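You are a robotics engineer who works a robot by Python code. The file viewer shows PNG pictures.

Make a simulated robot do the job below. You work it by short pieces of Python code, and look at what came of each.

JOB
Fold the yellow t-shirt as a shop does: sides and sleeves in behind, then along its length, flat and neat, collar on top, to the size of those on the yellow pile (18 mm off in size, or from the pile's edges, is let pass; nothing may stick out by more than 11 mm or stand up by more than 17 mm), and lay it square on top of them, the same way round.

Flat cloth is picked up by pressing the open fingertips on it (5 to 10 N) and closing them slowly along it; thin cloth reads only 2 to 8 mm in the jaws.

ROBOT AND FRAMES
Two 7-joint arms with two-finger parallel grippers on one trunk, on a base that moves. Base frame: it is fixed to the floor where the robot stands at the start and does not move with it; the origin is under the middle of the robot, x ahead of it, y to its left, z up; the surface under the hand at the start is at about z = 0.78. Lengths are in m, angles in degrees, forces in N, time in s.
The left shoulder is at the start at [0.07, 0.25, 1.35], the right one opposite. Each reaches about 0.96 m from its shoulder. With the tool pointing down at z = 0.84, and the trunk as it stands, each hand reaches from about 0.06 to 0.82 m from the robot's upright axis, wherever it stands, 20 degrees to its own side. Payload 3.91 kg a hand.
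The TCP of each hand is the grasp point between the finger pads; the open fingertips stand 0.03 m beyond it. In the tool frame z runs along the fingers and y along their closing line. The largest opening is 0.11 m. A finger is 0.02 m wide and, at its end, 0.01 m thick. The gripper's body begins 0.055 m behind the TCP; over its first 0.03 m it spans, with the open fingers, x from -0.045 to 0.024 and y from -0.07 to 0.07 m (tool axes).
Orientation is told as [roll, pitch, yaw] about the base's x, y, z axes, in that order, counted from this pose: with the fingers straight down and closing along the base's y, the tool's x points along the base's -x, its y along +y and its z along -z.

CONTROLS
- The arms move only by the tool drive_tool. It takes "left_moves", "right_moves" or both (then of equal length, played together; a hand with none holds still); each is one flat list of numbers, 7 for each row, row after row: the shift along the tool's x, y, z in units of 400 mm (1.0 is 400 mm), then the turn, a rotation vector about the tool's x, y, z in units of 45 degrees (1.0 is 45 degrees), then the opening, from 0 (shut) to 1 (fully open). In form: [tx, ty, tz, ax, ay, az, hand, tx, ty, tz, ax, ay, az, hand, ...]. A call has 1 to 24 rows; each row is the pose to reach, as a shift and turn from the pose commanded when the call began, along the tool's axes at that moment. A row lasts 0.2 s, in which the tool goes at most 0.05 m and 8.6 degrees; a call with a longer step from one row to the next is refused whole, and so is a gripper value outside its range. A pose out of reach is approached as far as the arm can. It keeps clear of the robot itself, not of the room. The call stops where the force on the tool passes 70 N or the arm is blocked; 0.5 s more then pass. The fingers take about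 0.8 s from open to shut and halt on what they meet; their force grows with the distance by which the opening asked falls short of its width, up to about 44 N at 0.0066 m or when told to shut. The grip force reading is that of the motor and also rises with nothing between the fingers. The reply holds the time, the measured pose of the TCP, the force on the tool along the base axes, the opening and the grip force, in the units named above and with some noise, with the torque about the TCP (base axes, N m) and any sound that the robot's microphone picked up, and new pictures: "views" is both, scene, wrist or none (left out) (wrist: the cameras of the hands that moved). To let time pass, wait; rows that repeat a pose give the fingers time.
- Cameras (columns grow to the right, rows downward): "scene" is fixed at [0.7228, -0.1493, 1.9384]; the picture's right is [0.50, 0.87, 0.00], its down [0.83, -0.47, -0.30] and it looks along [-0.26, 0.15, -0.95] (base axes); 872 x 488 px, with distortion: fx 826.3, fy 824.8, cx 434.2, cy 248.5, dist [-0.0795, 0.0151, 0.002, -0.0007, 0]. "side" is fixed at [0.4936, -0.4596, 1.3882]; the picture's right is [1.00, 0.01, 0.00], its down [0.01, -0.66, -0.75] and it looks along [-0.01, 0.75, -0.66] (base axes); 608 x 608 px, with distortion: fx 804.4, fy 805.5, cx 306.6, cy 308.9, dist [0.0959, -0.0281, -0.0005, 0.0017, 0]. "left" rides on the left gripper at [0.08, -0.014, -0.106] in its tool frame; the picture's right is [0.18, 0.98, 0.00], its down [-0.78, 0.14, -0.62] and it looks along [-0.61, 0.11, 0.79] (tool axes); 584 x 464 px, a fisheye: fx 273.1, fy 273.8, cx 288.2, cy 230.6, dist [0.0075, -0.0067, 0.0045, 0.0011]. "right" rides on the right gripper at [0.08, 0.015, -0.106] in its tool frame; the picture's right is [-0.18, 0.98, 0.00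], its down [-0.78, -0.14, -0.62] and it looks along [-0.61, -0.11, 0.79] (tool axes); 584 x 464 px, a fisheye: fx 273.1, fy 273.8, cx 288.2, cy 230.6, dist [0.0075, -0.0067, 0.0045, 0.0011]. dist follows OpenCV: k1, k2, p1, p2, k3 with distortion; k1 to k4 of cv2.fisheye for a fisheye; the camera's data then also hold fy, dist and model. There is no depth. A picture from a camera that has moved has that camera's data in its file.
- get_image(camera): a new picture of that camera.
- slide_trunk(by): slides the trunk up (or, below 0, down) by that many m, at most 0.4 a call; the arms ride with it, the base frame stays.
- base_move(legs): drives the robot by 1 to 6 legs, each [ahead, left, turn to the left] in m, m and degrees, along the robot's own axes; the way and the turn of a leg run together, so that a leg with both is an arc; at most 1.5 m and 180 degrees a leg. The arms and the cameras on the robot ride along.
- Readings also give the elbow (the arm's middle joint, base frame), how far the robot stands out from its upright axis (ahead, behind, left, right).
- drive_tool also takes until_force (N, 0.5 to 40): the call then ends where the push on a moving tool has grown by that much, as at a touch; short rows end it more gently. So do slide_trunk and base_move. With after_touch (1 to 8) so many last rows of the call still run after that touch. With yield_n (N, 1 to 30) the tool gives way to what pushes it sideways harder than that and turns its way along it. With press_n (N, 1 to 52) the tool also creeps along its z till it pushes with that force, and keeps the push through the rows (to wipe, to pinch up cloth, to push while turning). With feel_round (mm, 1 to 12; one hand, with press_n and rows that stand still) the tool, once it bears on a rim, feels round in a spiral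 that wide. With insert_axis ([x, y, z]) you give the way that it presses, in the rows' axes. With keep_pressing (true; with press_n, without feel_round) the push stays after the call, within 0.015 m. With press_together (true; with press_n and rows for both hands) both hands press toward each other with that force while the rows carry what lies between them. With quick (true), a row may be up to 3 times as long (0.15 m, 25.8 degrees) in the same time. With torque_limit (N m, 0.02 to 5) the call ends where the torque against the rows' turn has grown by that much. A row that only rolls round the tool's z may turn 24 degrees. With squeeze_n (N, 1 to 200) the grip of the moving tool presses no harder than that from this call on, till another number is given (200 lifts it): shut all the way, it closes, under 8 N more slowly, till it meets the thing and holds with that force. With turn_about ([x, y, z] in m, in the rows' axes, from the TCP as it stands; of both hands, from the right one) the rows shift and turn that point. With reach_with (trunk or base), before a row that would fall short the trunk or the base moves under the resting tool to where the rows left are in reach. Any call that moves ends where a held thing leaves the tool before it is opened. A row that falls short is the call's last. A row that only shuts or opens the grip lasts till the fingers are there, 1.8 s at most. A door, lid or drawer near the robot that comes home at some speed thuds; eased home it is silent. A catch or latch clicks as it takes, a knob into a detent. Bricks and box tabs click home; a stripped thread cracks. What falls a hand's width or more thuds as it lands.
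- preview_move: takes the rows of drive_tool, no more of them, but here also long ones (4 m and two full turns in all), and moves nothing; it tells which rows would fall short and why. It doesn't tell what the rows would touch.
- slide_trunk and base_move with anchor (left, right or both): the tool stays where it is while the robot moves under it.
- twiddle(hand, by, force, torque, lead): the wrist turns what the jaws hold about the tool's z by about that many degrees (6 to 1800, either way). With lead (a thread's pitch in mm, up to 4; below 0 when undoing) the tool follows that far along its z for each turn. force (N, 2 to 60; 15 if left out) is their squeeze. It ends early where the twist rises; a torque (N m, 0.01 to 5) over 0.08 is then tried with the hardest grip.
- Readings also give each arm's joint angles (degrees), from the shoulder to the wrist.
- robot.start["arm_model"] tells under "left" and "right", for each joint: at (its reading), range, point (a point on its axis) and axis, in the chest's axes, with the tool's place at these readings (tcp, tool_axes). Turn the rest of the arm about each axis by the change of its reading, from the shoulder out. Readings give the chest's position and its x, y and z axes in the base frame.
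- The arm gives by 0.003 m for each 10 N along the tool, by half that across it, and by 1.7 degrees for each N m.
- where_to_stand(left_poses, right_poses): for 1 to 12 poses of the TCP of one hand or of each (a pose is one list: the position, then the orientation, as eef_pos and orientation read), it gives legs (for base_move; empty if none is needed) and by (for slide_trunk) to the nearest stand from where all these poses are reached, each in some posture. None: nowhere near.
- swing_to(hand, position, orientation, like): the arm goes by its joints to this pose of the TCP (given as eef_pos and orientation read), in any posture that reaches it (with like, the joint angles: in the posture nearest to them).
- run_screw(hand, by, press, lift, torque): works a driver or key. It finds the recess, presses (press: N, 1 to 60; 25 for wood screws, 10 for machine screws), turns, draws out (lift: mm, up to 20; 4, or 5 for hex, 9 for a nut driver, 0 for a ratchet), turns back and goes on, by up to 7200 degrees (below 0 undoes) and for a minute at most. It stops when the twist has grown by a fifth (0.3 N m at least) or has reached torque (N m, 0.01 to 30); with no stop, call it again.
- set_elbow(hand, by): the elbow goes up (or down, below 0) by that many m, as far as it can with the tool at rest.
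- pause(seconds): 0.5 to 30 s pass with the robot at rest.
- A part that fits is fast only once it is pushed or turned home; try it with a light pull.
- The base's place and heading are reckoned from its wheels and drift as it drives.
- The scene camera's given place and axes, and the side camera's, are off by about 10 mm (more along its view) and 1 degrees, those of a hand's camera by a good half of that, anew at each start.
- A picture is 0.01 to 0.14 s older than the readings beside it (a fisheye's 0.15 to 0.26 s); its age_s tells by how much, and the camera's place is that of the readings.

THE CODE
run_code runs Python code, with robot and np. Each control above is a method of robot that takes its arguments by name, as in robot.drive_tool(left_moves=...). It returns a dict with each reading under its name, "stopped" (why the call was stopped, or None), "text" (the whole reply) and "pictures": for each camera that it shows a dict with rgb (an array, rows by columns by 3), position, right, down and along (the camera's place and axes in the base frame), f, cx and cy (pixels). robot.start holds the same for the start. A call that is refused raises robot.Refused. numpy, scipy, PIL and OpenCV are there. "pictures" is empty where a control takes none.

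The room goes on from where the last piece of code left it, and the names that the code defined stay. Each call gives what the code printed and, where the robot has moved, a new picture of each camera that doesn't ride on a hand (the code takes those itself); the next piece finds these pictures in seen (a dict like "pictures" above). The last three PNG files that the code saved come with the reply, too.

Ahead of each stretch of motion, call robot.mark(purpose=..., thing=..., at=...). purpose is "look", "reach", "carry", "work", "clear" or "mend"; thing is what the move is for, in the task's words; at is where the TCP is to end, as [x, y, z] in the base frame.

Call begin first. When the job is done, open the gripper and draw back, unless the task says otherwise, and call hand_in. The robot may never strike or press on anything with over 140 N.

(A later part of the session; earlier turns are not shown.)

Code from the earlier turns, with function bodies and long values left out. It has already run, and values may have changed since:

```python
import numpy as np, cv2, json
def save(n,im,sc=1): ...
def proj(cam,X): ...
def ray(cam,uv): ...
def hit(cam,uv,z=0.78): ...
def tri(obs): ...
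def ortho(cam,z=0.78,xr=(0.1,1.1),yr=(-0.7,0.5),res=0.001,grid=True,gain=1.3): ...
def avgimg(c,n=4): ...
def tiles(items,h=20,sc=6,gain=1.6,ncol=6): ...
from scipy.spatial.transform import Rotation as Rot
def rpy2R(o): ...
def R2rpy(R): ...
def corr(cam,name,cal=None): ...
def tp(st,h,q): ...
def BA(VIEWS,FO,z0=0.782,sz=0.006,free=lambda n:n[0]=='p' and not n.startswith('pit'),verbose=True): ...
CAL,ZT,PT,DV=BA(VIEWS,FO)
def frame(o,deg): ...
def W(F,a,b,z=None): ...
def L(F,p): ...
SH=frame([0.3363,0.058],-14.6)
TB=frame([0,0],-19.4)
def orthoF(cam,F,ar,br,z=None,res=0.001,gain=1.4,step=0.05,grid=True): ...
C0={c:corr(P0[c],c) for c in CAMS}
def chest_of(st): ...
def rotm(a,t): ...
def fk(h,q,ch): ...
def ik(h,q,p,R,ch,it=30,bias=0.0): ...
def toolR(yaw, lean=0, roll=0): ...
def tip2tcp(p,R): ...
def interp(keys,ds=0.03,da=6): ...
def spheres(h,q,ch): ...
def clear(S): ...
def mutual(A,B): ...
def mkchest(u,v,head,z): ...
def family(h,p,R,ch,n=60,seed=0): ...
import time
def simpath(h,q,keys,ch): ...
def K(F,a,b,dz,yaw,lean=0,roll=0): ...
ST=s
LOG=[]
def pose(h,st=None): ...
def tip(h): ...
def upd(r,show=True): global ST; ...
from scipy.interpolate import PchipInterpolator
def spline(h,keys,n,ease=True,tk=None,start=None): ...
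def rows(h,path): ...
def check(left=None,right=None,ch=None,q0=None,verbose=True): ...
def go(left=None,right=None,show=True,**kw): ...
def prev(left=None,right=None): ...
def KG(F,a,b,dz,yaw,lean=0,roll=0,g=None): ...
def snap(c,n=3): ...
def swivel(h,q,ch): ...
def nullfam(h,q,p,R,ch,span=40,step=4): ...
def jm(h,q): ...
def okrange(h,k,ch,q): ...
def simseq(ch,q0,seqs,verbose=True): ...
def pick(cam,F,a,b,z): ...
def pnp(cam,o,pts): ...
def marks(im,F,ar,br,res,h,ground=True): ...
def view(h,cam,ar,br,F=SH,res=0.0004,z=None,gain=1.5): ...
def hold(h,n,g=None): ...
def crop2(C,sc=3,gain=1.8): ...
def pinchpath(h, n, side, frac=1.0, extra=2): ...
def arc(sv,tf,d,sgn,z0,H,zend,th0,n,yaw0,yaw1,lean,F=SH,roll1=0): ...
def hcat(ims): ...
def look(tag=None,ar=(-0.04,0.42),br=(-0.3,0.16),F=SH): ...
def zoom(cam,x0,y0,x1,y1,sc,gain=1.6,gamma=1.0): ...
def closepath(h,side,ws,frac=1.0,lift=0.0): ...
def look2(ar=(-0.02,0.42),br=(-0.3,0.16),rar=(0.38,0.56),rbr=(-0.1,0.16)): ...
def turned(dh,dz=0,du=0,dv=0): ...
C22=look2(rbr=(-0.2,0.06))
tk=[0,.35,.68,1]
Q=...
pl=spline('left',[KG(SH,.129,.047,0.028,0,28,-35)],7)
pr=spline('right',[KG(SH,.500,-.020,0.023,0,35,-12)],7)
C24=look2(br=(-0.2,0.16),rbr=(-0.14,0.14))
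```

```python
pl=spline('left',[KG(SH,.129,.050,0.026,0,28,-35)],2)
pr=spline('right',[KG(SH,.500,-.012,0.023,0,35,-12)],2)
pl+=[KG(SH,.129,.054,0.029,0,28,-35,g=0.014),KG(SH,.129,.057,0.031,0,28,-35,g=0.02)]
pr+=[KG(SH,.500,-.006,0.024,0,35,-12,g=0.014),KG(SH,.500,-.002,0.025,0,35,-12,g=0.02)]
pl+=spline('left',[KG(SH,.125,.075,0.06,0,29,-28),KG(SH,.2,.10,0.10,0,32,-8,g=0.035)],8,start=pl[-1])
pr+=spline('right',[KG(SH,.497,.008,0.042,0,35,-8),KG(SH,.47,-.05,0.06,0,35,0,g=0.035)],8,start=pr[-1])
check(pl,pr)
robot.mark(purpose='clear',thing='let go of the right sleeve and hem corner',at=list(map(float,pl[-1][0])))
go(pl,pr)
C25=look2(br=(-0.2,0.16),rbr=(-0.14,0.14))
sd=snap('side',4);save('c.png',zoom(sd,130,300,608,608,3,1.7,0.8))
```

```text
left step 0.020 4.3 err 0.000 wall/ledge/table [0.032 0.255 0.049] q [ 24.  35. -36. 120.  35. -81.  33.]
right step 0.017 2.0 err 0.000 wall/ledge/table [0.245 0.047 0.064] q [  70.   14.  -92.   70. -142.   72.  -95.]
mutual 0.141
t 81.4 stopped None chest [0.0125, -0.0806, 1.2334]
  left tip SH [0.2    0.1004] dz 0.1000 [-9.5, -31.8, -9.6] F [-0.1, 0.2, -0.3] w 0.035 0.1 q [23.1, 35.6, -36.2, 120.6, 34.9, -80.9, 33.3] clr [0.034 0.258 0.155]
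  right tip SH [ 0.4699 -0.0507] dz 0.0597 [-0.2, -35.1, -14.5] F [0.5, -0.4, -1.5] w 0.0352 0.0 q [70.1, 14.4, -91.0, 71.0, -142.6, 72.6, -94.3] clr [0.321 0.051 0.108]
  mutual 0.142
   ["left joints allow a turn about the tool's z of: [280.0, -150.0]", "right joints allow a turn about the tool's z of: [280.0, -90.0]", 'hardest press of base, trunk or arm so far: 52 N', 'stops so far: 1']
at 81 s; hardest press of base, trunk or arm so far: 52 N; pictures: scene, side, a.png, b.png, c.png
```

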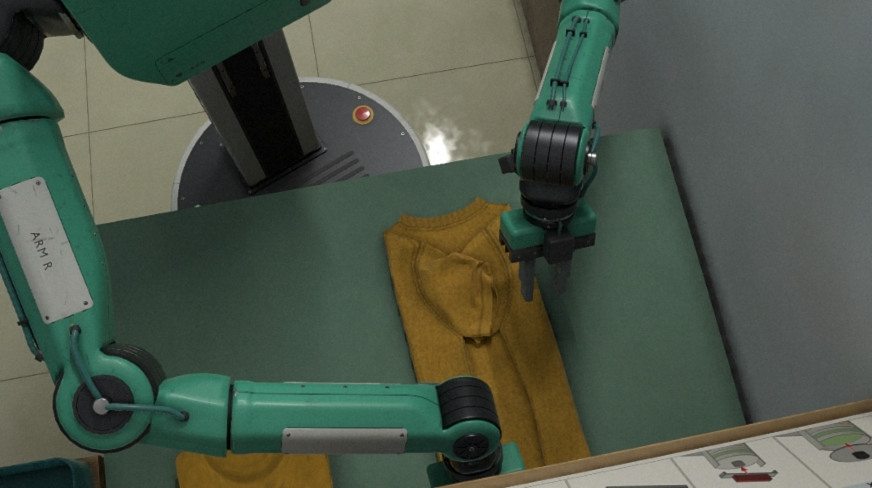

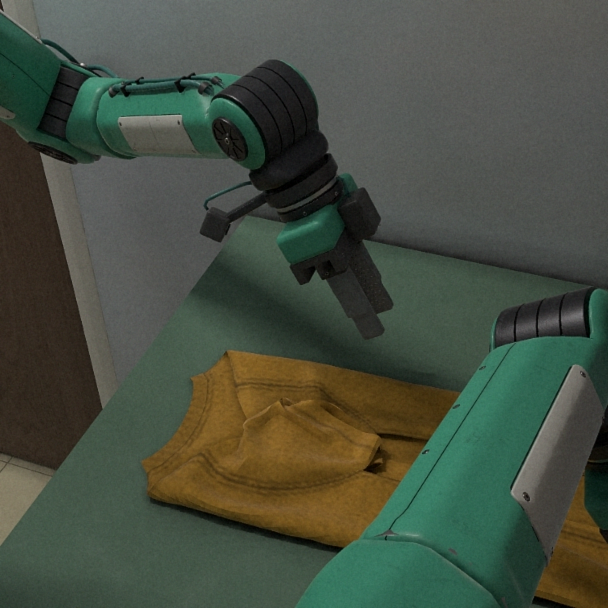

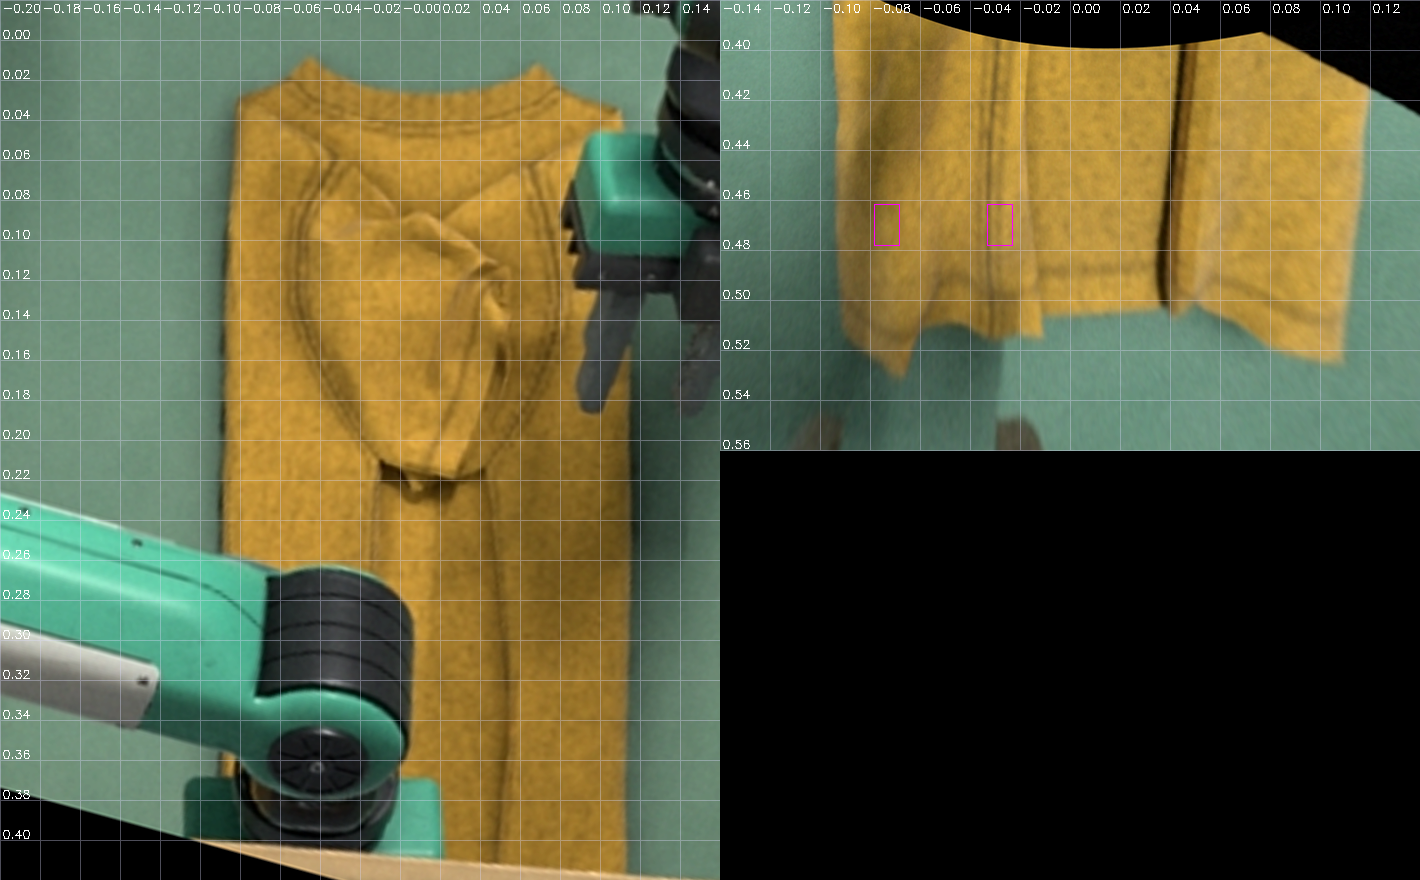

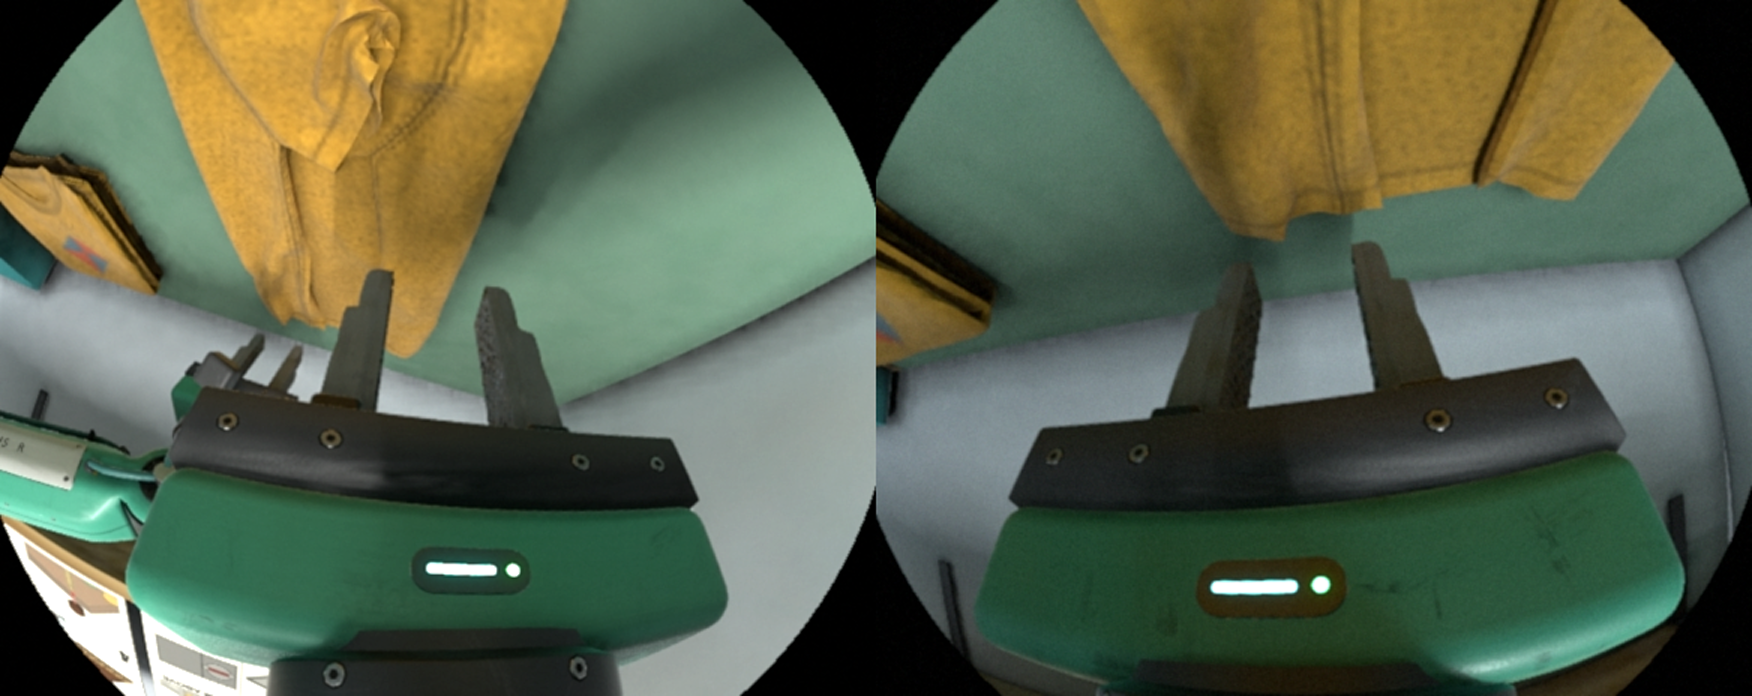

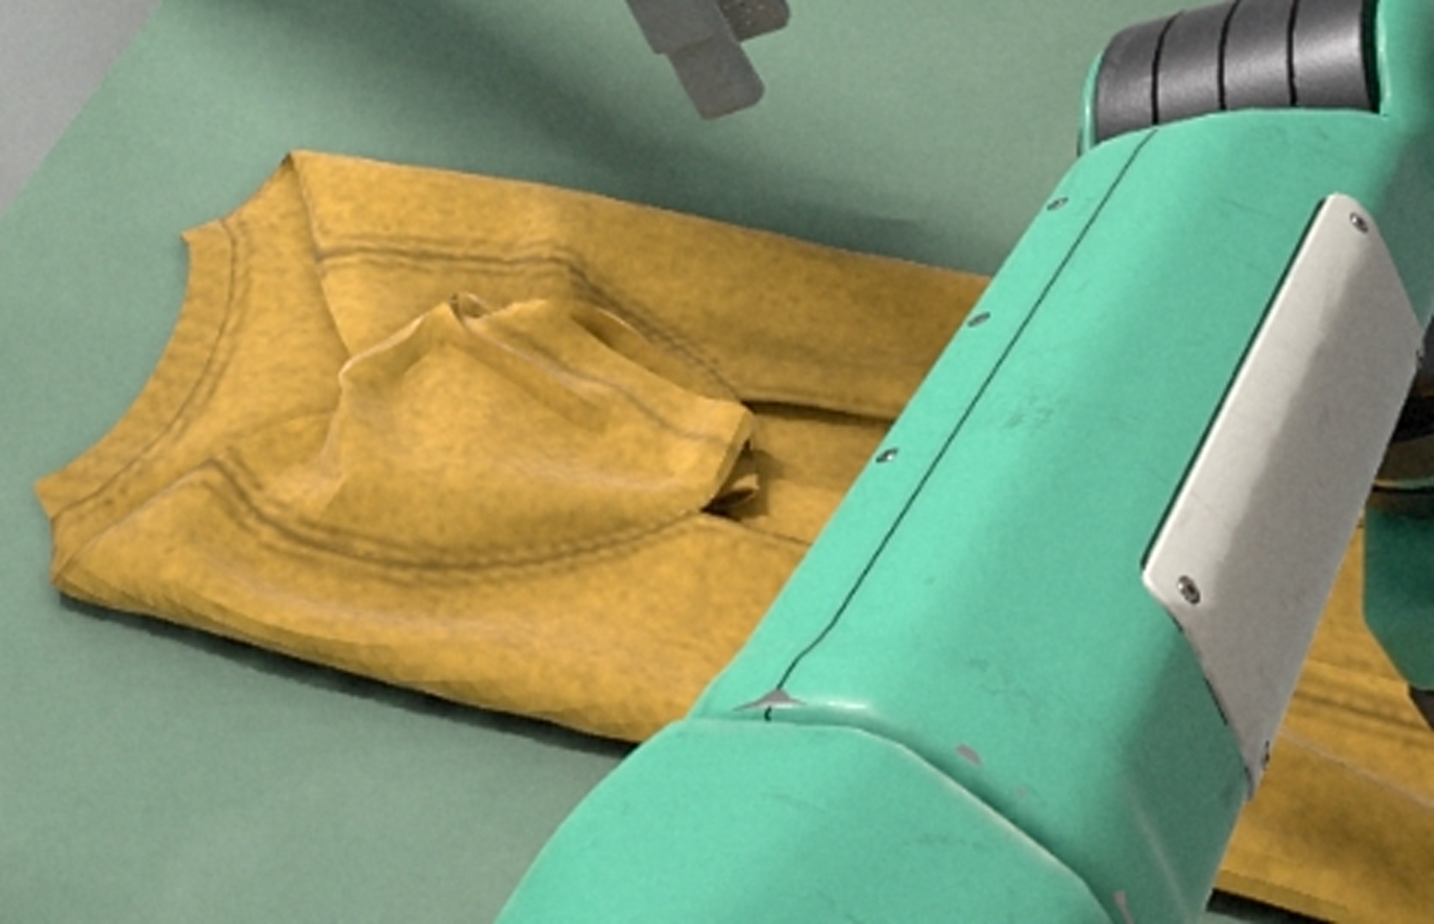

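```python
X,e=tri([(sd,np.array([130+460/3,300+295/3])),(C25['scene'],proj(C25['scene'],W(SH,0.113,0.047,ZT+0.005)))]);print('cuff',L(SH,X),X[2]-ZT,e)
def setsw(h,q,ch,sw):
    x,R,_,_=fk(h,q,ch);fam=nullfam(h,np.array(q,float),x,R,ch,span=40,step=3)
    return min(fam,key=lambda a:abs(swivel(h,a,ch)-sw))
def T3seq(yl=-65,yr=70,ll=35,lr=33):
    return [dict(left=[K(SH,.38,.10,0.06,yl*0.6,ll),K(SH,.495,.087,0.03,yl,ll),K(SH,.495,.087,0.01,yl,ll)],right=[K(SH,.49,-.062,0.04,yr,lr),K(SH,.495,-.062,0.01,yr,lr)]),
      dict(left=[K(SH,.42,.087,0.075,-72,30,12),K(SH,.27,.087,0.14,-80,22,25),K(SH,.13,.087,0.10,-88,18,32),K(SH,.04,.087,0.03,-92,18,35)],right=[K(SH,.42,-.062,0.075,75,30,-12),K(SH,.27,-.062,0.14,82,22,-25),K(SH,.13,-.062,0.10,88,18,-32),K(SH,.04,-.062,0.03,92,18,-35)])]
q0={h:ST[h+'_joint angles'] for h in('left','right')}
for args in [(0,0,0,0),(0,-0.08,0,0),(-8,0,0,0),(-8,-0.06,0,0),(-12,0,0,-0.02)]:
    ch=turned(*args);print(args,[np.round(clear(spheres(h,q0[h],ch)),3) for h in q0])
    q=simseq(ch,q0,T3seq());print('    ',{h:np.round(q[h]) for h in q})
```

```text
cuff [0.11959276 0.04411085] 0.02682505028603499 [array([-0.6, -0.2]), array([0.1, 0.4])]
(0, 0, 0, 0) [array([0.034, 0.258, 0.155]), array([0.321, 0.051, 0.108])]
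    l err 0.027 jm   0 el   2 clr [0.032 0.047 0.059] sw -137 | r err 0.066 jm   0 el  66 clr [ 0.324 -0.023  0.072] sw 126 | mut 0.136
    l err 0.368 jm   0 el   2 clr [-0.084 -0.021 -0.055] sw -131 | r err 0.000 jm   0 el  68 clr [ 0.399 -0.016  0.058] sw 116 | mut 0.149
     {'left': array([  46.,   15.,  -35.,    2.,  102.,  -84., -171.]), 'right': array([  87.,  -11., -137.,  124., -151.,   84., -103.])}
(0, -0.08, 0, 0) [array([0.034, 0.298, 0.075]), array([0.321, 0.1  , 0.028])]
    l err 0.003 jm   0 el   2 clr [0.026 0.044 0.056] sw -139 | r err 0.065 jm   0 el  72 clr [ 0.324 -0.019  0.032] sw 120 | mut 0.138
    l err 0.406 jm   0 el   2 clr [-0.12  -0.05  -0.055] sw -95 | r err 0.001 jm   0 el  75 clr [ 0.4   -0.004  0.058] sw 125 | mut 0.149
     {'left': array([  58.,   16.,  -76.,    2.,  132.,  -93., -159.]), 'right': array([ 102.,  -13., -131.,  132., -140.,   81.,  -99.])}
(-8, 0, 0, 0) [array([0.041, 0.22 , 0.131]), array([0.417, 0.037, 0.108])]
    l err 0.000 jm  19 el  21 clr [0.021 0.047 0.056] sw  45 | r err 0.088 jm   0 el  61 clr [ 0.406 -0.021  0.068] sw 124 | mut 0.143
    l err 0.000 jm   8 el  32 clr [-0.078  0.041  0.058] sw  97 | r err 0.014 jm   0 el  63 clr [0.399 0.004 0.058] sw 124 | mut 0.108
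     {'left': array([ -1.,  74., -47., 135.,  22., -36., -35.]), 'right': array([  92.,  -20., -139.,  120., -148.,   77., -102.])}
(-8, -0.06, 0, 0) [array([0.041, 0.253, 0.083]), array([0.417, 0.087, 0.048])]
    l err 0.000 jm  24 el  36 clr [0.016 0.044 0.056] sw  45 | r err 0.094 jm   0 el  65 clr [0.402 0.003 0.051] sw 123 | mut 0.143
    l err 0.000 jm   2 el  42 clr [-0.088  0.041  0.058] sw  98 | r err 0.019 jm   0 el  67 clr [ 0.398 -0.001  0.058] sw 133 | mut 0.108
     {'left': array([  1.,  79., -43., 142.,  29., -40., -34.]), 'right': array([ 105.,  -23., -134.,  126., -141.,   72.,  -98.])}
(-12, 0, 0, -0.02) [array([0.069, 0.202, 0.112]), array([0.486, 0.034, 0.108])]
    l err 0.000 jm  24 el  30 clr [0.025 0.047 0.056] sw  47 | r err 0.085 jm   0 el  56 clr [ 0.407 -0.002  0.064] sw 121 | mut 0.144
    l err 0.000 jm   8 el  38 clr [-0.074  0.041  0.058] sw 111 | r err 0.025 jm   0 el  58 clr [0.399 0.014 0.058] sw 123 | mut 0.108
     {'left': array([-11.,  82., -42., 135.,  13., -29., -23.]), 'right': array([  92.,  -23., -136.,  116., -147.,   74., -108.])}
at 81 s; hardest press of base, trunk or arm so far: 52 N; pictures: none, as the robot has not moved
```

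```python
def vortho(cam,u=0.713,vr=(-0.45,0.6),zr=(0.95,1.35),res=0.001,gain=1.3):
    Z,V=np.meshgrid(np.arange(zr[1],zr[0],-res),np.arange(vr[1],vr[0],-res),indexing='ij')
    p=u*TB['e1']+V[...,None]*TB['e2']
    uv=proj(cam,np.concatenate([p,Z[...,None]],-1)).astype(np.float32)
    im=np.clip(cv2.remap(cam['rgb'],uv[...,0],uv[...,1],cv2.INTER_CUBIC).astype(float)*gain,0,255).astype(np.uint8)
    for z in np.arange(1.0,1.35,0.05):
        r=int((zr[1]-z)/res);cv2.line(im,(0,r),(im.shape[1],r),(120,120,255),1);cv2.putText(im,'%.2f'%z,(2,r-2),0,0.4,(255,255,0),1)
    for v in np.arange(-0.4,0.6,0.1): cv2.putText(im,'|%.1f'%v,(int((vr[1]-v)/res),12),0,0.4,(255,255,0),1)
    return im
save('a.png',np.vstack([vortho(c) for c in(C24['left'],C25['left'],C22['left'])]))
```

```text
at 81 s; hardest press of base, trunk or arm so far: 52 N; pictures: a.png
```

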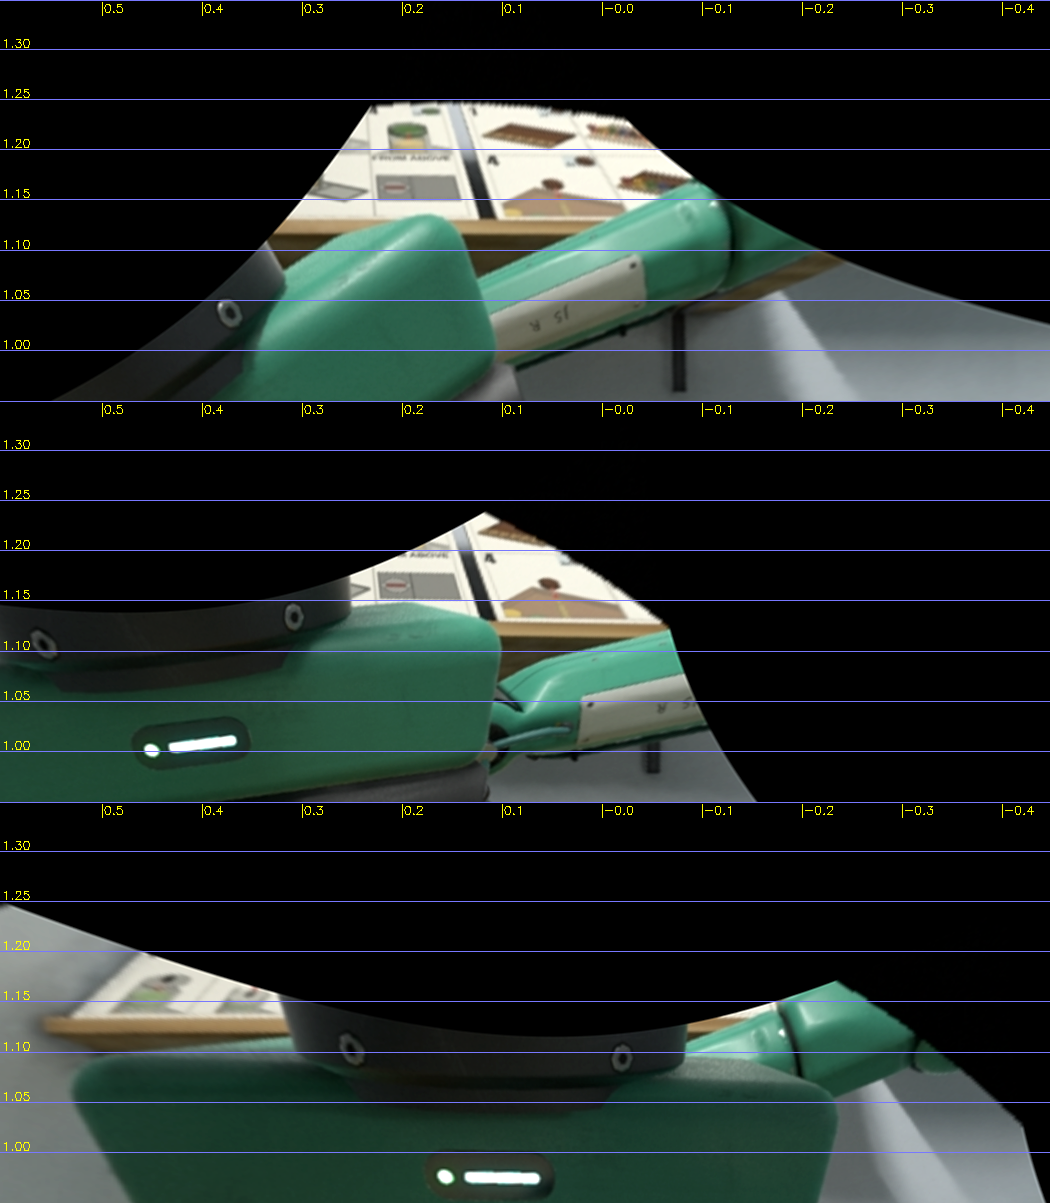

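```python
def T3seq(ll=20,lr=-22,le=3,yl=-85,yr=-95):
    return [dict(left=[K(SH,.38,.09,0.06,yl*0.6,25,15),K(SH,.47,.087,0.035,yl,ll,8),K(SH,.495,.087,0.008,yl,ll)],right=[K(SH,.46,-.062,0.05,yr*0.5,10,20),K(SH,.48,-.062,0.035,yr,lr,8),K(SH,.495,-.062,0.008,yr,lr)]),
      dict(left=[K(SH,.44,.087,0.055,yl,ll*0.8,18),K(SH,.27,.087,0.14,-88,10,32),K(SH,.13,.087,0.10,-90,le,38),K(SH,.04,.087,0.03,-90,le,40)],right=[K(SH,.44,-.062,0.055,yr,lr,18),K(SH,.27,-.062,0.14,-92,lr,32),K(SH,.13,-.062,0.10,-90,lr,38),K(SH,.04,-.062,0.03,-90,lr,40)])]
for args,sw in [((-8,0,0,0),25),((-12,0,0,-0.02),25),((-12,0,0,-0.02),10),((-15,0.03,0,-0.02),15)]:
    ch=turned(*args);qq=dict(q0);qq['left']=setsw('left',q0['left'],ch,sw);print(args,sw,np.round(qq['left']),[np.round(clear(spheres(h,qq[h],ch)),3) for h in q0])
    for sq in T3seq():
        qq=simseq(ch,qq,[sq]);print('    ',{h:np.round(qq[h]) for h in qq})
```

```text
(-8, 0, 0, 0) 25 [ 14.  19. -20. 121.  26. -91.  16.] [array([0.144, 0.22 , 0.092]), array([0.417, 0.037, 0.108])]
    l err 0.021 jm  10 el  12 clr [0.078 0.026 0.078] sw  41 | r err 0.000 jm  14 el  16 clr [0.326 0.018 0.066] sw  47 | mut 0.045
     {'left': array([ 68.,   3., -41.,  12.,  59., -77., -94.]), 'right': array([  66.,   -8.,  -53.,   16., -115.,   65.,  -60.])}
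    l err 0.000 jm   4 el  27 clr [-0.033  0.028  0.052] sw  77 | r err 0.000 jm   0 el  30 clr [0.352 0.027 0.043] sw 100 | mut 0.068
     {'left': array([-12.,  61., -40., 139.,  -1., -58., -30.]), 'right': array([  75.,   -7., -131.,  120., -164.,   91.,   60.])}
(-12, 0, 0, -0.02) 25 [ 14.  19. -20. 121.  26. -91.  16.] [array([0.17 , 0.202, 0.071]), array([0.486, 0.034, 0.108])]
    l err 0.010 jm   0 el   2 clr [0.082 0.026 0.072] sw -140 | r err 0.025 jm   0 el   2 clr [0.326 0.018 0.066] sw -134 | mut 0.041
     {'left': array([  71.,    6.,  -38.,    2.,   60.,  -75., -101.]), 'right': array([  70.,  -19.,  -53.,    2., -114.,   61.,  -66.])}
    l err 0.435 jm   0 el   2 clr [-0.107 -0.03  -0.055] sw -142 | r err 0.402 jm   0 el   2 clr [ 0.311 -0.028 -0.055] sw -121 | mut 0.078
     {'left': array([  37.,   27.,   -8.,    2.,   90.,  -76., -172.]), 'right': array([  34.,  -23.,  -89.,    2.,   -6.,   19., -172.])}
(-12, 0, 0, -0.02) 10 [ 10.   8. -11. 121.  19. -96.   5.] [array([0.248, 0.202, 0.059]), array([0.486, 0.034, 0.108])]
    l err 0.010 jm   0 el   2 clr [0.105 0.026 0.057] sw -149 | r err 0.025 jm   0 el   2 clr [0.326 0.018 0.066] sw -134 | mut 0.041
     {'left': array([  71.,    5.,  -29.,    2.,   51.,  -75., -101.]), 'right': array([  70.,  -19.,  -53.,    2., -114.,   61.,  -66.])}
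    l err 0.435 jm   0 el   2 clr [-0.107 -0.03  -0.055] sw -142 | r err 0.402 jm   0 el   2 clr [ 0.311 -0.028 -0.055] sw -121 | mut 0.078
     {'left': array([  37.,   27.,   -8.,    2.,   90.,  -76., -172.]), 'right': array([  34.,  -23.,  -89.,    2.,   -6.,   19., -172.])}
(-15, 0.03, 0, -0.02) 15 [ 11.  11. -13. 121.  21. -95.   8.] [array([0.231, 0.173, 0.07 ]), array([0.524, 0.006, 0.138])]
    l err 0.009 jm   0 el   2 clr [0.105 0.023 0.071] sw -146 | r err 0.049 jm   0 el   2 clr [0.326 0.007 0.066] sw -133 | mut 0.040
     {'left': array([  68.,    9.,  -31.,    2.,   54.,  -73., -102.]), 'right': array([  67.,  -22.,  -56.,    2., -114.,   58.,  -66.])}
    l err 0.424 jm   0 el   2 clr [-0.094 -0.016 -0.055] sw -140 | r err 0.379 jm   0 el   2 clr [ 0.353 -0.012 -0.055] sw -123 | mut 0.105
     {'left': array([  33.,   28.,   -4.,    2.,   90.,  -73., -171.]), 'right': array([  32.,  -22.,  -89.,    2.,   -9.,   21., -172.])}
at 81 s; hardest press of base, trunk or arm so far: 52 N; pictures: none, as the robot has not moved
```

```python
def selfclr(h,S,ch):
    P_=(S[:,:3]-ch[0])@ch[1];r=S[:,3]
    def box(P_,lo,hi): return np.linalg.norm(np.maximum(np.maximum(np.array(lo)-P_,P_-np.array(hi)),0),axis=1)
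    c=(box(P_,(-0.15,-0.15,-0.16),(0.12,0.15,0.15))-r)[2:].min()
    col=(box(P_,(-0.2,-0.08,-1),(-0.03,0.08,0.3))-r)[2:].min()
    cam=(np.linalg.norm(S[7:12,:3]-S[17,:3],axis=1)-r[7:12]-r[17]).min()
    return min(c,col,cam)
for l in LOG[-12:]:
    c=chest_of(l);print([round(selfclr(h,spheres(h,l[h+'_joint angles'],c),c),3) for h in('left','right')],end=' ')
print()
def allsol(h,k,ch,n=14,seed=0):
    sols=[]
    for q in family(h,k[0],k[1],ch,n=n,seed=seed):
        if any(np.abs(q-x).max()<12 for x in sols): continue
        sols+=nullfam(h,q,k[0],k[1],ch,span=40,step=8)
    out=[]
    for q in sols:
        S=spheres(h,q,ch);c=clear(S)
        if jm(h,q)>7 and q[3]>22 and c[0]>0.04 and c[1]>0.015 and c[2]>0.015 and selfclr(h,S,ch)>0.01: out.append((q,S))
    return out
t=time.time()
for stand in [(0.035,-0.075,5,1.3),(0.035,-0.075,15,1.3),(0.035,-0.075,15,1.4),(0.035,-0.075,15,1.2)]:
    ch=mkchest(*stand)
    for yl,ll in[(90,38),(-90,-45)]:
        A=allsol('left',K(SH,.25,-.06,0.01,yl,ll,8 if yl>0 else -8),ch)
        for yr,lr in[(-90,0),(90,0),(-90,-15)]:
            B=allsol('right',K(SH,.25,.086,0.008,yr,lr,12 if yr>0 else -12),ch)
            if A and B:
                m,a,b=max(((mutual(a[1],b[1]),a[0],b[0]) for a in A for b in B),key=lambda x:x[0])
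                print(stand,(yl,ll),(yr,lr),'mut %.3f'%m,np.round(a),np.round(b))
            else: print(stand,(yl,ll),(yr,lr),len(A),len(B))
print(time.time()-t)
```

```text
[np.float64(0.005), np.float64(0.096)] [np.float64(0.005), np.float64(0.095)] [np.float64(0.009), np.float64(0.093)] [np.float64(0.012), np.float64(0.093)] [np.float64(0.04), np.float64(0.093)] [np.float64(0.04), np.float64(0.093)] [np.float64(0.045), np.float64(0.093)] [np.float64(0.061), np.float64(0.092)] [np.float64(0.03), np.float64(0.092)] [np.float64(0.042), np.float64(0.07)] [np.float64(0.064), np.float64(0.05)] [np.float64(0.043), np.float64(0.079)] 
(0.035, -0.075, 5, 1.3) (90, 38) (-90, 0) mut 0.015 [  53.  -11.  -90.   51.   36. -107.  134.] [  78.  -15. -136.   39.  132.  -59.  152.]
(0.035, -0.075, 5, 1.3) (90, 38) (90, 0) mut 0.015 [  53.  -11.  -90.   51.   36. -107.  134.] [  78.  -15. -137.   39.  -48.   59.  152.]
(0.035, -0.075, 5, 1.3) (90, 38) (-90, -15) mut 0.014 [  53.  -11.  -90.   51.   36. -107.  134.] [  82.   -8. -138.   54.  -41.   39.  -31.]
(0.035, -0.075, 5, 1.3) (-90, -45) (-90, 0) 0 36
(0.035, -0.075, 5, 1.3) (-90, -45) (90, 0) 0 36
(0.035, -0.075, 5, 1.3) (-90, -45) (-90, -15) 0 22
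(0.035, -0.075, 15, 1.3) (90, 38) (-90, 0) 0 36
code7:28: RuntimeWarning: divide by zero encountered in scalar divide
  dq*=min(1,10/np.abs(dq).max());q=np.clip(q+dq,rg[:,0],rg[:,1])
(0.035, -0.075, 15, 1.3) (90, 38) (90, 0) 0 22
(0.035, -0.075, 15, 1.3) (90, 38) (-90, -15) 0 25
(0.035, -0.075, 15, 1.3) (-90, -45) (-90, 0) 0 36
(0.035, -0.075, 15, 1.3) (-90, -45) (90, 0) 0 22
(0.035, -0.075, 15, 1.3) (-90, -45) (-90, -15) 0 25
(0.035, -0.075, 15, 1.4) (90, 38) (-90, 0) 0 43
(0.035, -0.075, 15, 1.4) (90, 38) (90, 0) 0 42
(0.035, -0.075, 15, 1.4) (90, 38) (-90, -15) 0 23
(0.035, -0.075, 15, 1.4) (-90, -45) (-90, 0) 0 43
(0.035, -0.075, 15, 1.4) (-90, -45) (90, 0) 0 42
(0.035, -0.075, 15, 1.4) (-90, -45) (-90, -15) 0 23
(0.035, -0.075, 15, 1.2) (90, 38) (-90, 0) 0 21
(0.035, -0.075, 15, 1.2) (90, 38) (90, 0) 0 13
(0.035, -0.075, 15, 1.2) (90, 38) (-90, -15) 0 27
(0.035, -0.075, 15, 1.2) (-90, -45) (-90, 0) 0 21
(0.035, -0.075, 15, 1.2) (-90, -45) (90, 0) 0 13
(0.035, -0.075, 15, 1.2) (-90, -45) (-90, -15) 0 27
6.206873655319214
at 81 s; hardest press of base, trunk or arm so far: 52 N; pictures: none, as the robot has not moved
```

```python
def runseq(ch,q0,sq,n=14):
    q={h:np.array(q0[h],float) for h in q0};S={};m={}
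    for h in('left','right'):
        x,R,_,_=fk(h,q[h],ch)
        if h in sq:
            keys=sq[h];path=interp([(x,R)]+[k[:2] for k in keys],1,1000) if False else path2(h,keys,n,(x,R),sq.get('tk'))
            Q,E=simpath(h,q[h],path,ch);q[h]=Q[-1]
        else: Q=[q[h]]*n;E=np.zeros(1)
        S[h]=[spheres(h,a,ch) for a in Q];c=np.min([clear(a) for a in S[h]],0)
        m[h]=dict(err=E.max(),jm=min(jm(h,a) for a in Q),el=min(a[3] for a in Q),wall=c[0],ledge=c[1],tab=c[2],self=min(selfclr(h,a,ch) for a in S[h]),dq=np.abs(np.diff(Q,axis=0)).max())
    mu=min(mutual(a,b) for a,b in zip(S['left'],S['right']))
    sc=min([mu-0.025]+[min(-v['err']*10+0.05,(v['jm']-8)*0.004,(v['el']-22)*0.003,v['wall']-0.04,v['ledge']-0.015,v['tab']-0.015,v['self']-0.01) for v in m.values()])
    return q,sc,m,mu
from scipy.spatial.transform import RotationSpline
def path2(h,keys,n,start,tk=None,ease=False):
    Ps=np.array([start[0]]+[k[0] for k in keys]);Rs=Rot.from_matrix([start[1]]+[k[1] for k in keys])
    tk=np.linspace(0,1,len(Ps)) if tk is None else np.array(tk)
    t=np.arange(1,n+1)/n
    if ease: t=0.45*t+0.55*(3*t**2-2*t**3)
    from scipy.spatial.transform import Slerp
    return list(zip(PchipInterpolator(tk,Ps)(t),Slerp(tk,Rs)(np.clip(t,0,1)).as_matrix()))
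def fmt(m,mu): return ' | '.join(h[0]+' '+' '.join('%s %.3f'%(k,v) if abs(v)<1 else '%s %d'%(k,v) for k,v in m[h].items()) for h in m)+' | mut %.3f'%mu
def T3seq(yl,ll,yr,lr,le,ye,ro):
    return [dict(left=[K(SH,.36,.09,0.07,yl*0.5,33,5),K(SH,.48,.087,0.035,yl,ll),K(SH,.495,.087,0.008,yl,ll)],right=[K(SH,.46,-.062,0.055,yr*0.5,10,20),K(SH,.485,-.062,0.035,yr,lr,3),K(SH,.495,-.062,0.008,yr,lr)]),
      dict(left=[K(SH,.44,.087,0.055,yl-5,ll*0.9,10),K(SH,.27,.087,0.14,(yl+ye)/2,(ll+le)/2,ro*0.7),K(SH,.13,.087,0.10,ye,le,ro),K(SH,.04,.087,0.03,ye,le,ro)],right=[K(SH,.44,-.062,0.055,yr+5,lr,10),K(SH,.27,-.062,0.14,(yr-90)/2,lr,ro*0.7),K(SH,.13,-.062,0.10,-90,lr,ro),K(SH,.04,-.062,0.03,-90,lr,ro)])]
rng=np.random.default_rng(1);res=[];t=time.time()
while time.time()-t<60:
    dh=rng.uniform(-14,0);dz=rng.uniform(-0.06,0.04);du=rng.uniform(0,0.04);dv=du*0.9+rng.uniform(0,0.01);sw=rng.uniform(5,40)
    yl=rng.uniform(-78,-60);ll=rng.uniform(25,37);yr=rng.uniform(-118,-100);lr=rng.uniform(-38,-25);le=rng.uniform(0,15);ro=rng.uniform(20,40)
    ch=turned(dh,dz,du,dv);qq=dict(q0);qq['left']=setsw('left',q0['left'],ch,sw);sc=1;ms=[]
    for sq in T3seq(yl,ll,yr,lr,le,-88,ro):
        qq,s_,m,mu=runseq(ch,qq,sq);sc=min(sc,s_);ms.append(fmt(m,mu))
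        if sc<-0.08:break
    res.append((sc,np.round([dh,dz,du,dv,sw,yl,ll,yr,lr,le,ro],3),ms,qq))
res.sort(key=lambda r:-r[0]);print(len(res))
np.set_printoptions(suppress=True,linewidth=200)
for r in res[:4]: print(round(r[0],3),r[1],*r[2],{h:np.round(r[3][h]) for h in r[3]},sep='\n   ')
```

```text
406
-0.03
   [  -0.429   -0.053    0.03     0.028   10.556  -66.755   34.898 -106.897  -25.048   14.794   22.994]
   l err 0.000 jm 19 el 33 wall 0.084 ledge 0.048 tab 0.010 self -0.000 dq 12 | r err 0.000 jm 23 el 67 wall 0.309 ledge 0.009 tab 0.063 self 0.082 dq 9 | mut 0.049
   l err 0.000 jm 1 el 41 wall 0.031 ledge 0.047 tab 0.046 self 0.018 dq 13 | r err 0.000 jm 0.523 el 71 wall 0.362 ledge 0.015 tab 0.051 self 0.040 dq 14 | mut 0.099
   {'left': array([ -6.,  41., -21., 142.,  38., -86., -60.]), 'right': array([  58.,   17., -107.,  136., -163.,   93.,   42.])}
-0.031
   [  -1.915   -0.043    0.035    0.036    6.012  -60.197   26.402 -117.574  -27.589    4.892   20.634]
   l err 0.000 jm 18 el 43 wall 0.115 ledge 0.035 tab 0.006 self -0.002 dq 11 | r err 0.000 jm 22 el 71 wall 0.310 ledge 0.011 tab 0.061 self 0.080 dq 10 | mut 0.046
   l err 0.002 jm 0.231 el 49 wall 0.021 ledge 0.034 tab 0.044 self 0.001 dq 12 | r err 0.000 jm 0.127 el 75 wall 0.369 ledge 0.027 tab 0.048 self 0.044 dq 19 | mut 0.088
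   {'left': array([ -2.,  40., -32., 144.,  25., -94., -51.]), 'right': array([  64.,   17., -114.,  136., -164.,   86.,   48.])}
-0.032
   [  -1.996   -0.058    0.02     0.025    9.827  -74.786   34.303 -104.714  -25.226    0.851   21.01 ]
   l err 0.000 jm 15 el 17 wall 0.079 ledge 0.043 tab 0.009 self -0.001 dq 15 | r err 0.000 jm 23 el 62 wall 0.319 ledge 0.009 tab 0.063 self 0.078 dq 8 | mut 0.052
   l err 0.000 jm 0.070 el 31 wall 0.013 ledge 0.036 tab 0.051 self 0.002 dq 15 | r err 0.000 jm 0.028 el 66 wall 0.363 ledge 0.014 tab 0.036 self 0.055 dq 13 | mut 0.067
   {'left': array([  6.,  42., -37., 144.,  25., -99., -47.]), 'right': array([  47.,   20.,  -95.,  135., -164.,   94.,   28.])}
-0.032
   [ -10.713    0.001    0.015    0.021    6.914  -61.451   35.255 -115.503  -29.666    4.959   24.201]
   l err 0.000 jm 20 el 44 wall 0.089 ledge 0.053 tab 0.043 self 0.000 dq 11 | r err 0.000 jm 22 el 47 wall 0.311 ledge 0.013 tab 0.059 self 0.048 dq 8 | mut 0.047
   l err 0.000 jm 1 el 50 wall 0.023 ledge 0.052 tab 0.064 self 0.020 dq 13 | r err 0.004 jm 0.014 el 52 wall 0.375 ledge 0.030 tab 0.060 self 0.036 dq 36 | mut 0.091
   {'left': array([-21.,  44., -19., 142.,  19., -79., -51.]), 'right': array([  91.,  -12., -140.,  125., -164.,   66.,   82.])}
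at 81 s; hardest press of base, trunk or arm so far: 52 N; pictures: none, as the robot has not moved
```

```python
save('a.png',hcat([orthoF(c,TB,(-0.75,0.3),(-0.75,0.65),z=0.0,res=0.0016,step=0.1,gain=1.3) for c in(C0['scene'],C25['scene'])]))
def T3all(dh,dz,du,dv,sw,yl,ll,yr,lr,le,ro,back):
    ch=turned(dh,dz,du,dv);qq=dict(q0)
    if sw is not None: qq['left']=setsw('left',q0['left'],ch,sw)
    sc=1;ms=[]
    ye=-88
    A=dict(left=[K(SH,.36,.09,0.07,yl*0.5,33,5),K(SH,.48,.087,0.035,yl,ll),K(SH,.495,.087,0.008,yl,ll)],right=[K(SH,.45,-.062,0.05,yr*0.5,10,24),K(SH,.48,-.062,0.03,yr,lr,5),K(SH,.495,-.062,0.008,yr,lr)])
    B=dict(left=[K(SH,.45,.087,0.05,yl-3,ll*0.95,8),K(SH,.37,.087,0.115,(yl+ye)/2,(ll+le)/2,ro*0.7)],right=[K(SH,.45,-.062,0.05,yr+3,lr,10),K(SH,.37,-.062,0.115,(yr-90)/2,lr,ro*0.8)])
    Cc=dict(left=[K(SH,.11,.087,0.085,ye,le,ro),K(SH,.04,.087,0.03,ye,le,ro)],right=[K(SH,.11,-.062,0.085,-90,lr,ro),K(SH,.04,-.062,0.03,-90,lr,ro)])
    for i,sq in enumerate((A,B,Cc)):
        if i==2: ch=(ch[0]-np.append(back*SH['e1'],0),ch[1])
        qq,s_,m,mu=runseq(ch,qq,sq,n=10);sc=min(sc,s_);ms.append(fmt(m,mu))
    return sc,ms,qq
res=[];t=time.time()
while time.time()-t<50:
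    dh=rng.uniform(-12,0);dz=rng.uniform(-0.05,0.02);du=rng.uniform(0,0.03);dv=du*0.9+rng.uniform(-0.005,0.005)
    a=(dh,dz,du,dv,None,rng.uniform(-75,-60),rng.uniform(28,37),rng.uniform(-118,-100),rng.uniform(-40,-28),rng.uniform(5,22),rng.uniform(20,36),rng.uniform(0.12,0.2))
    sc,ms,qq=T3all(*a);res.append((sc,a,ms,qq))
res.sort(key=lambda r:-r[0]);print(len(res))
for r in res[:4]: print(round(r[0],3),[None if x is None else round(float(x),3) for x in r[1]],*r[2],{h:np.round(r[3][h]) for h in r[3]},sep='\n   ')
```

```text
523
-0.048
   [-4.011, -0.003, 0.005, 0.003, None, -66.708, 35.395, -104.281, -39.037, 13.383, 25.975, 0.195]
   l err 0.008 jm 8 el 10 wall 0.028 ledge 0.050 tab 0.054 self 0.040 dq 21 | r err 0.000 jm 22 el 50 wall 0.328 ledge 0.028 tab 0.047 self 0.065 dq 12 | mut 0.042
   l err 0.000 jm 22 el 24 wall 0.014 ledge 0.045 tab 0.061 self 0.060 dq 8 | r err 0.000 jm 26 el 54 wall 0.402 ledge 0.039 tab 0.052 self 0.068 dq 5 | mut 0.140
   l err 0.000 jm 34 el 89 wall -0.008 ledge 0.248 tab 0.073 self 0.061 dq 3 | r err 0.000 jm 8 el 99 wall 0.428 ledge 0.234 tab 0.046 self 0.090 dq 2 | mut 0.134
   {'left': array([ 36.,  45., -57., 109.,  47., -63., -51.]), 'right': array([  29.,   27.,  -61.,  110., -155.,   55.,  -18.])}
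-0.048
   [-2.199, -0.022, 0.005, 0.006, None, -63.951, 31.785, -108.555, -31.429, 18.731, 25.284, 0.195]
   l err 0.003 jm 7 el 9 wall 0.027 ledge 0.043 tab 0.062 self 0.038 dq 20 | r err 0.000 jm 22 el 55 wall 0.325 ledge 0.026 tab 0.057 self 0.071 dq 13 | mut 0.041
   l err 0.000 jm 23 el 25 wall 0.016 ledge 0.041 tab 0.069 self 0.057 dq 9 | r err 0.000 jm 24 el 59 wall 0.380 ledge 0.029 tab 0.062 self 0.073 dq 4 | mut 0.120
   l err 0.000 jm 36 el 88 wall -0.008 ledge 0.249 tab 0.072 self 0.058 dq 2 | r err 0.000 jm 7 el 101 wall 0.405 ledge 0.234 tab 0.055 self 0.092 dq 2 | mut 0.121
   {'left': array([ 36.,  44., -54., 108.,  55., -63., -57.]), 'right': array([  35.,   28.,  -65.,  113., -156.,   67.,  -10.])}
-0.052
   [-3.51, -0.016, 0.003, 0.005, None, -61.675, 33.431, -110.889, -29.0, 10.189, 35.784, 0.191]
   l err 0.000 jm 15 el 17 wall 0.027 ledge 0.048 tab 0.058 self 0.038 dq 19 | r err 0.000 jm 22 el 52 wall 0.322 ledge 0.025 tab 0.059 self 0.065 dq 13 | mut 0.039
   l err 0.000 jm 26 el 28 wall 0.008 ledge 0.048 tab 0.065 self 0.058 dq 8 | r err 0.000 jm 13 el 56 wall 0.372 ledge 0.030 tab 0.065 self 0.067 dq 5 | mut 0.098
   l err 0.000 jm 29 el 95 wall -0.012 ledge 0.259 tab 0.059 self 0.060 dq 3 | r err 0.009 jm 0.162 el 102 wall 0.395 ledge 0.247 tab 0.049 self 0.088 dq 30 | mut 0.096
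   {'left': array([ 33.,  47., -58., 115.,  33., -59., -44.]), 'right': array([  80.,   21., -121.,  113., -164.,   59.,   40.])}
-0.052
   [-7.655, -0.024, 0.001, 0.002, None, -68.748, 29.384, -116.847, -28.686, 6.598, 22.776, 0.199]
   l err 0.000 jm 19 el 21 wall 0.020 ledge 0.038 tab 0.068 self 0.039 dq 19 | r err 0.000 jm 22 el 47 wall 0.317 ledge 0.026 tab 0.060 self 0.052 dq 13 | mut 0.039
   l err 0.000 jm 29 el 31 wall 0.011 ledge 0.030 tab 0.074 self 0.047 dq 8 | r err 0.000 jm 22 el 51 wall 0.370 ledge 0.029 tab 0.065 self 0.054 dq 4 | mut 0.101
   l err 0.000 jm 31 el 92 wall -0.012 ledge 0.243 tab 0.078 self 0.046 dq 3 | r err 0.000 jm 12 el 94 wall 0.395 ledge 0.237 tab 0.061 self 0.075 dq 2 | mut 0.094
   {'left': array([ 39.,  47., -58., 112.,  45., -73., -44.]), 'right': array([  39.,   20.,  -67.,  107., -151.,   70.,  -13.])}
at 81 s; hardest press of base, trunk or arm so far: 52 N; pictures: a.png
```

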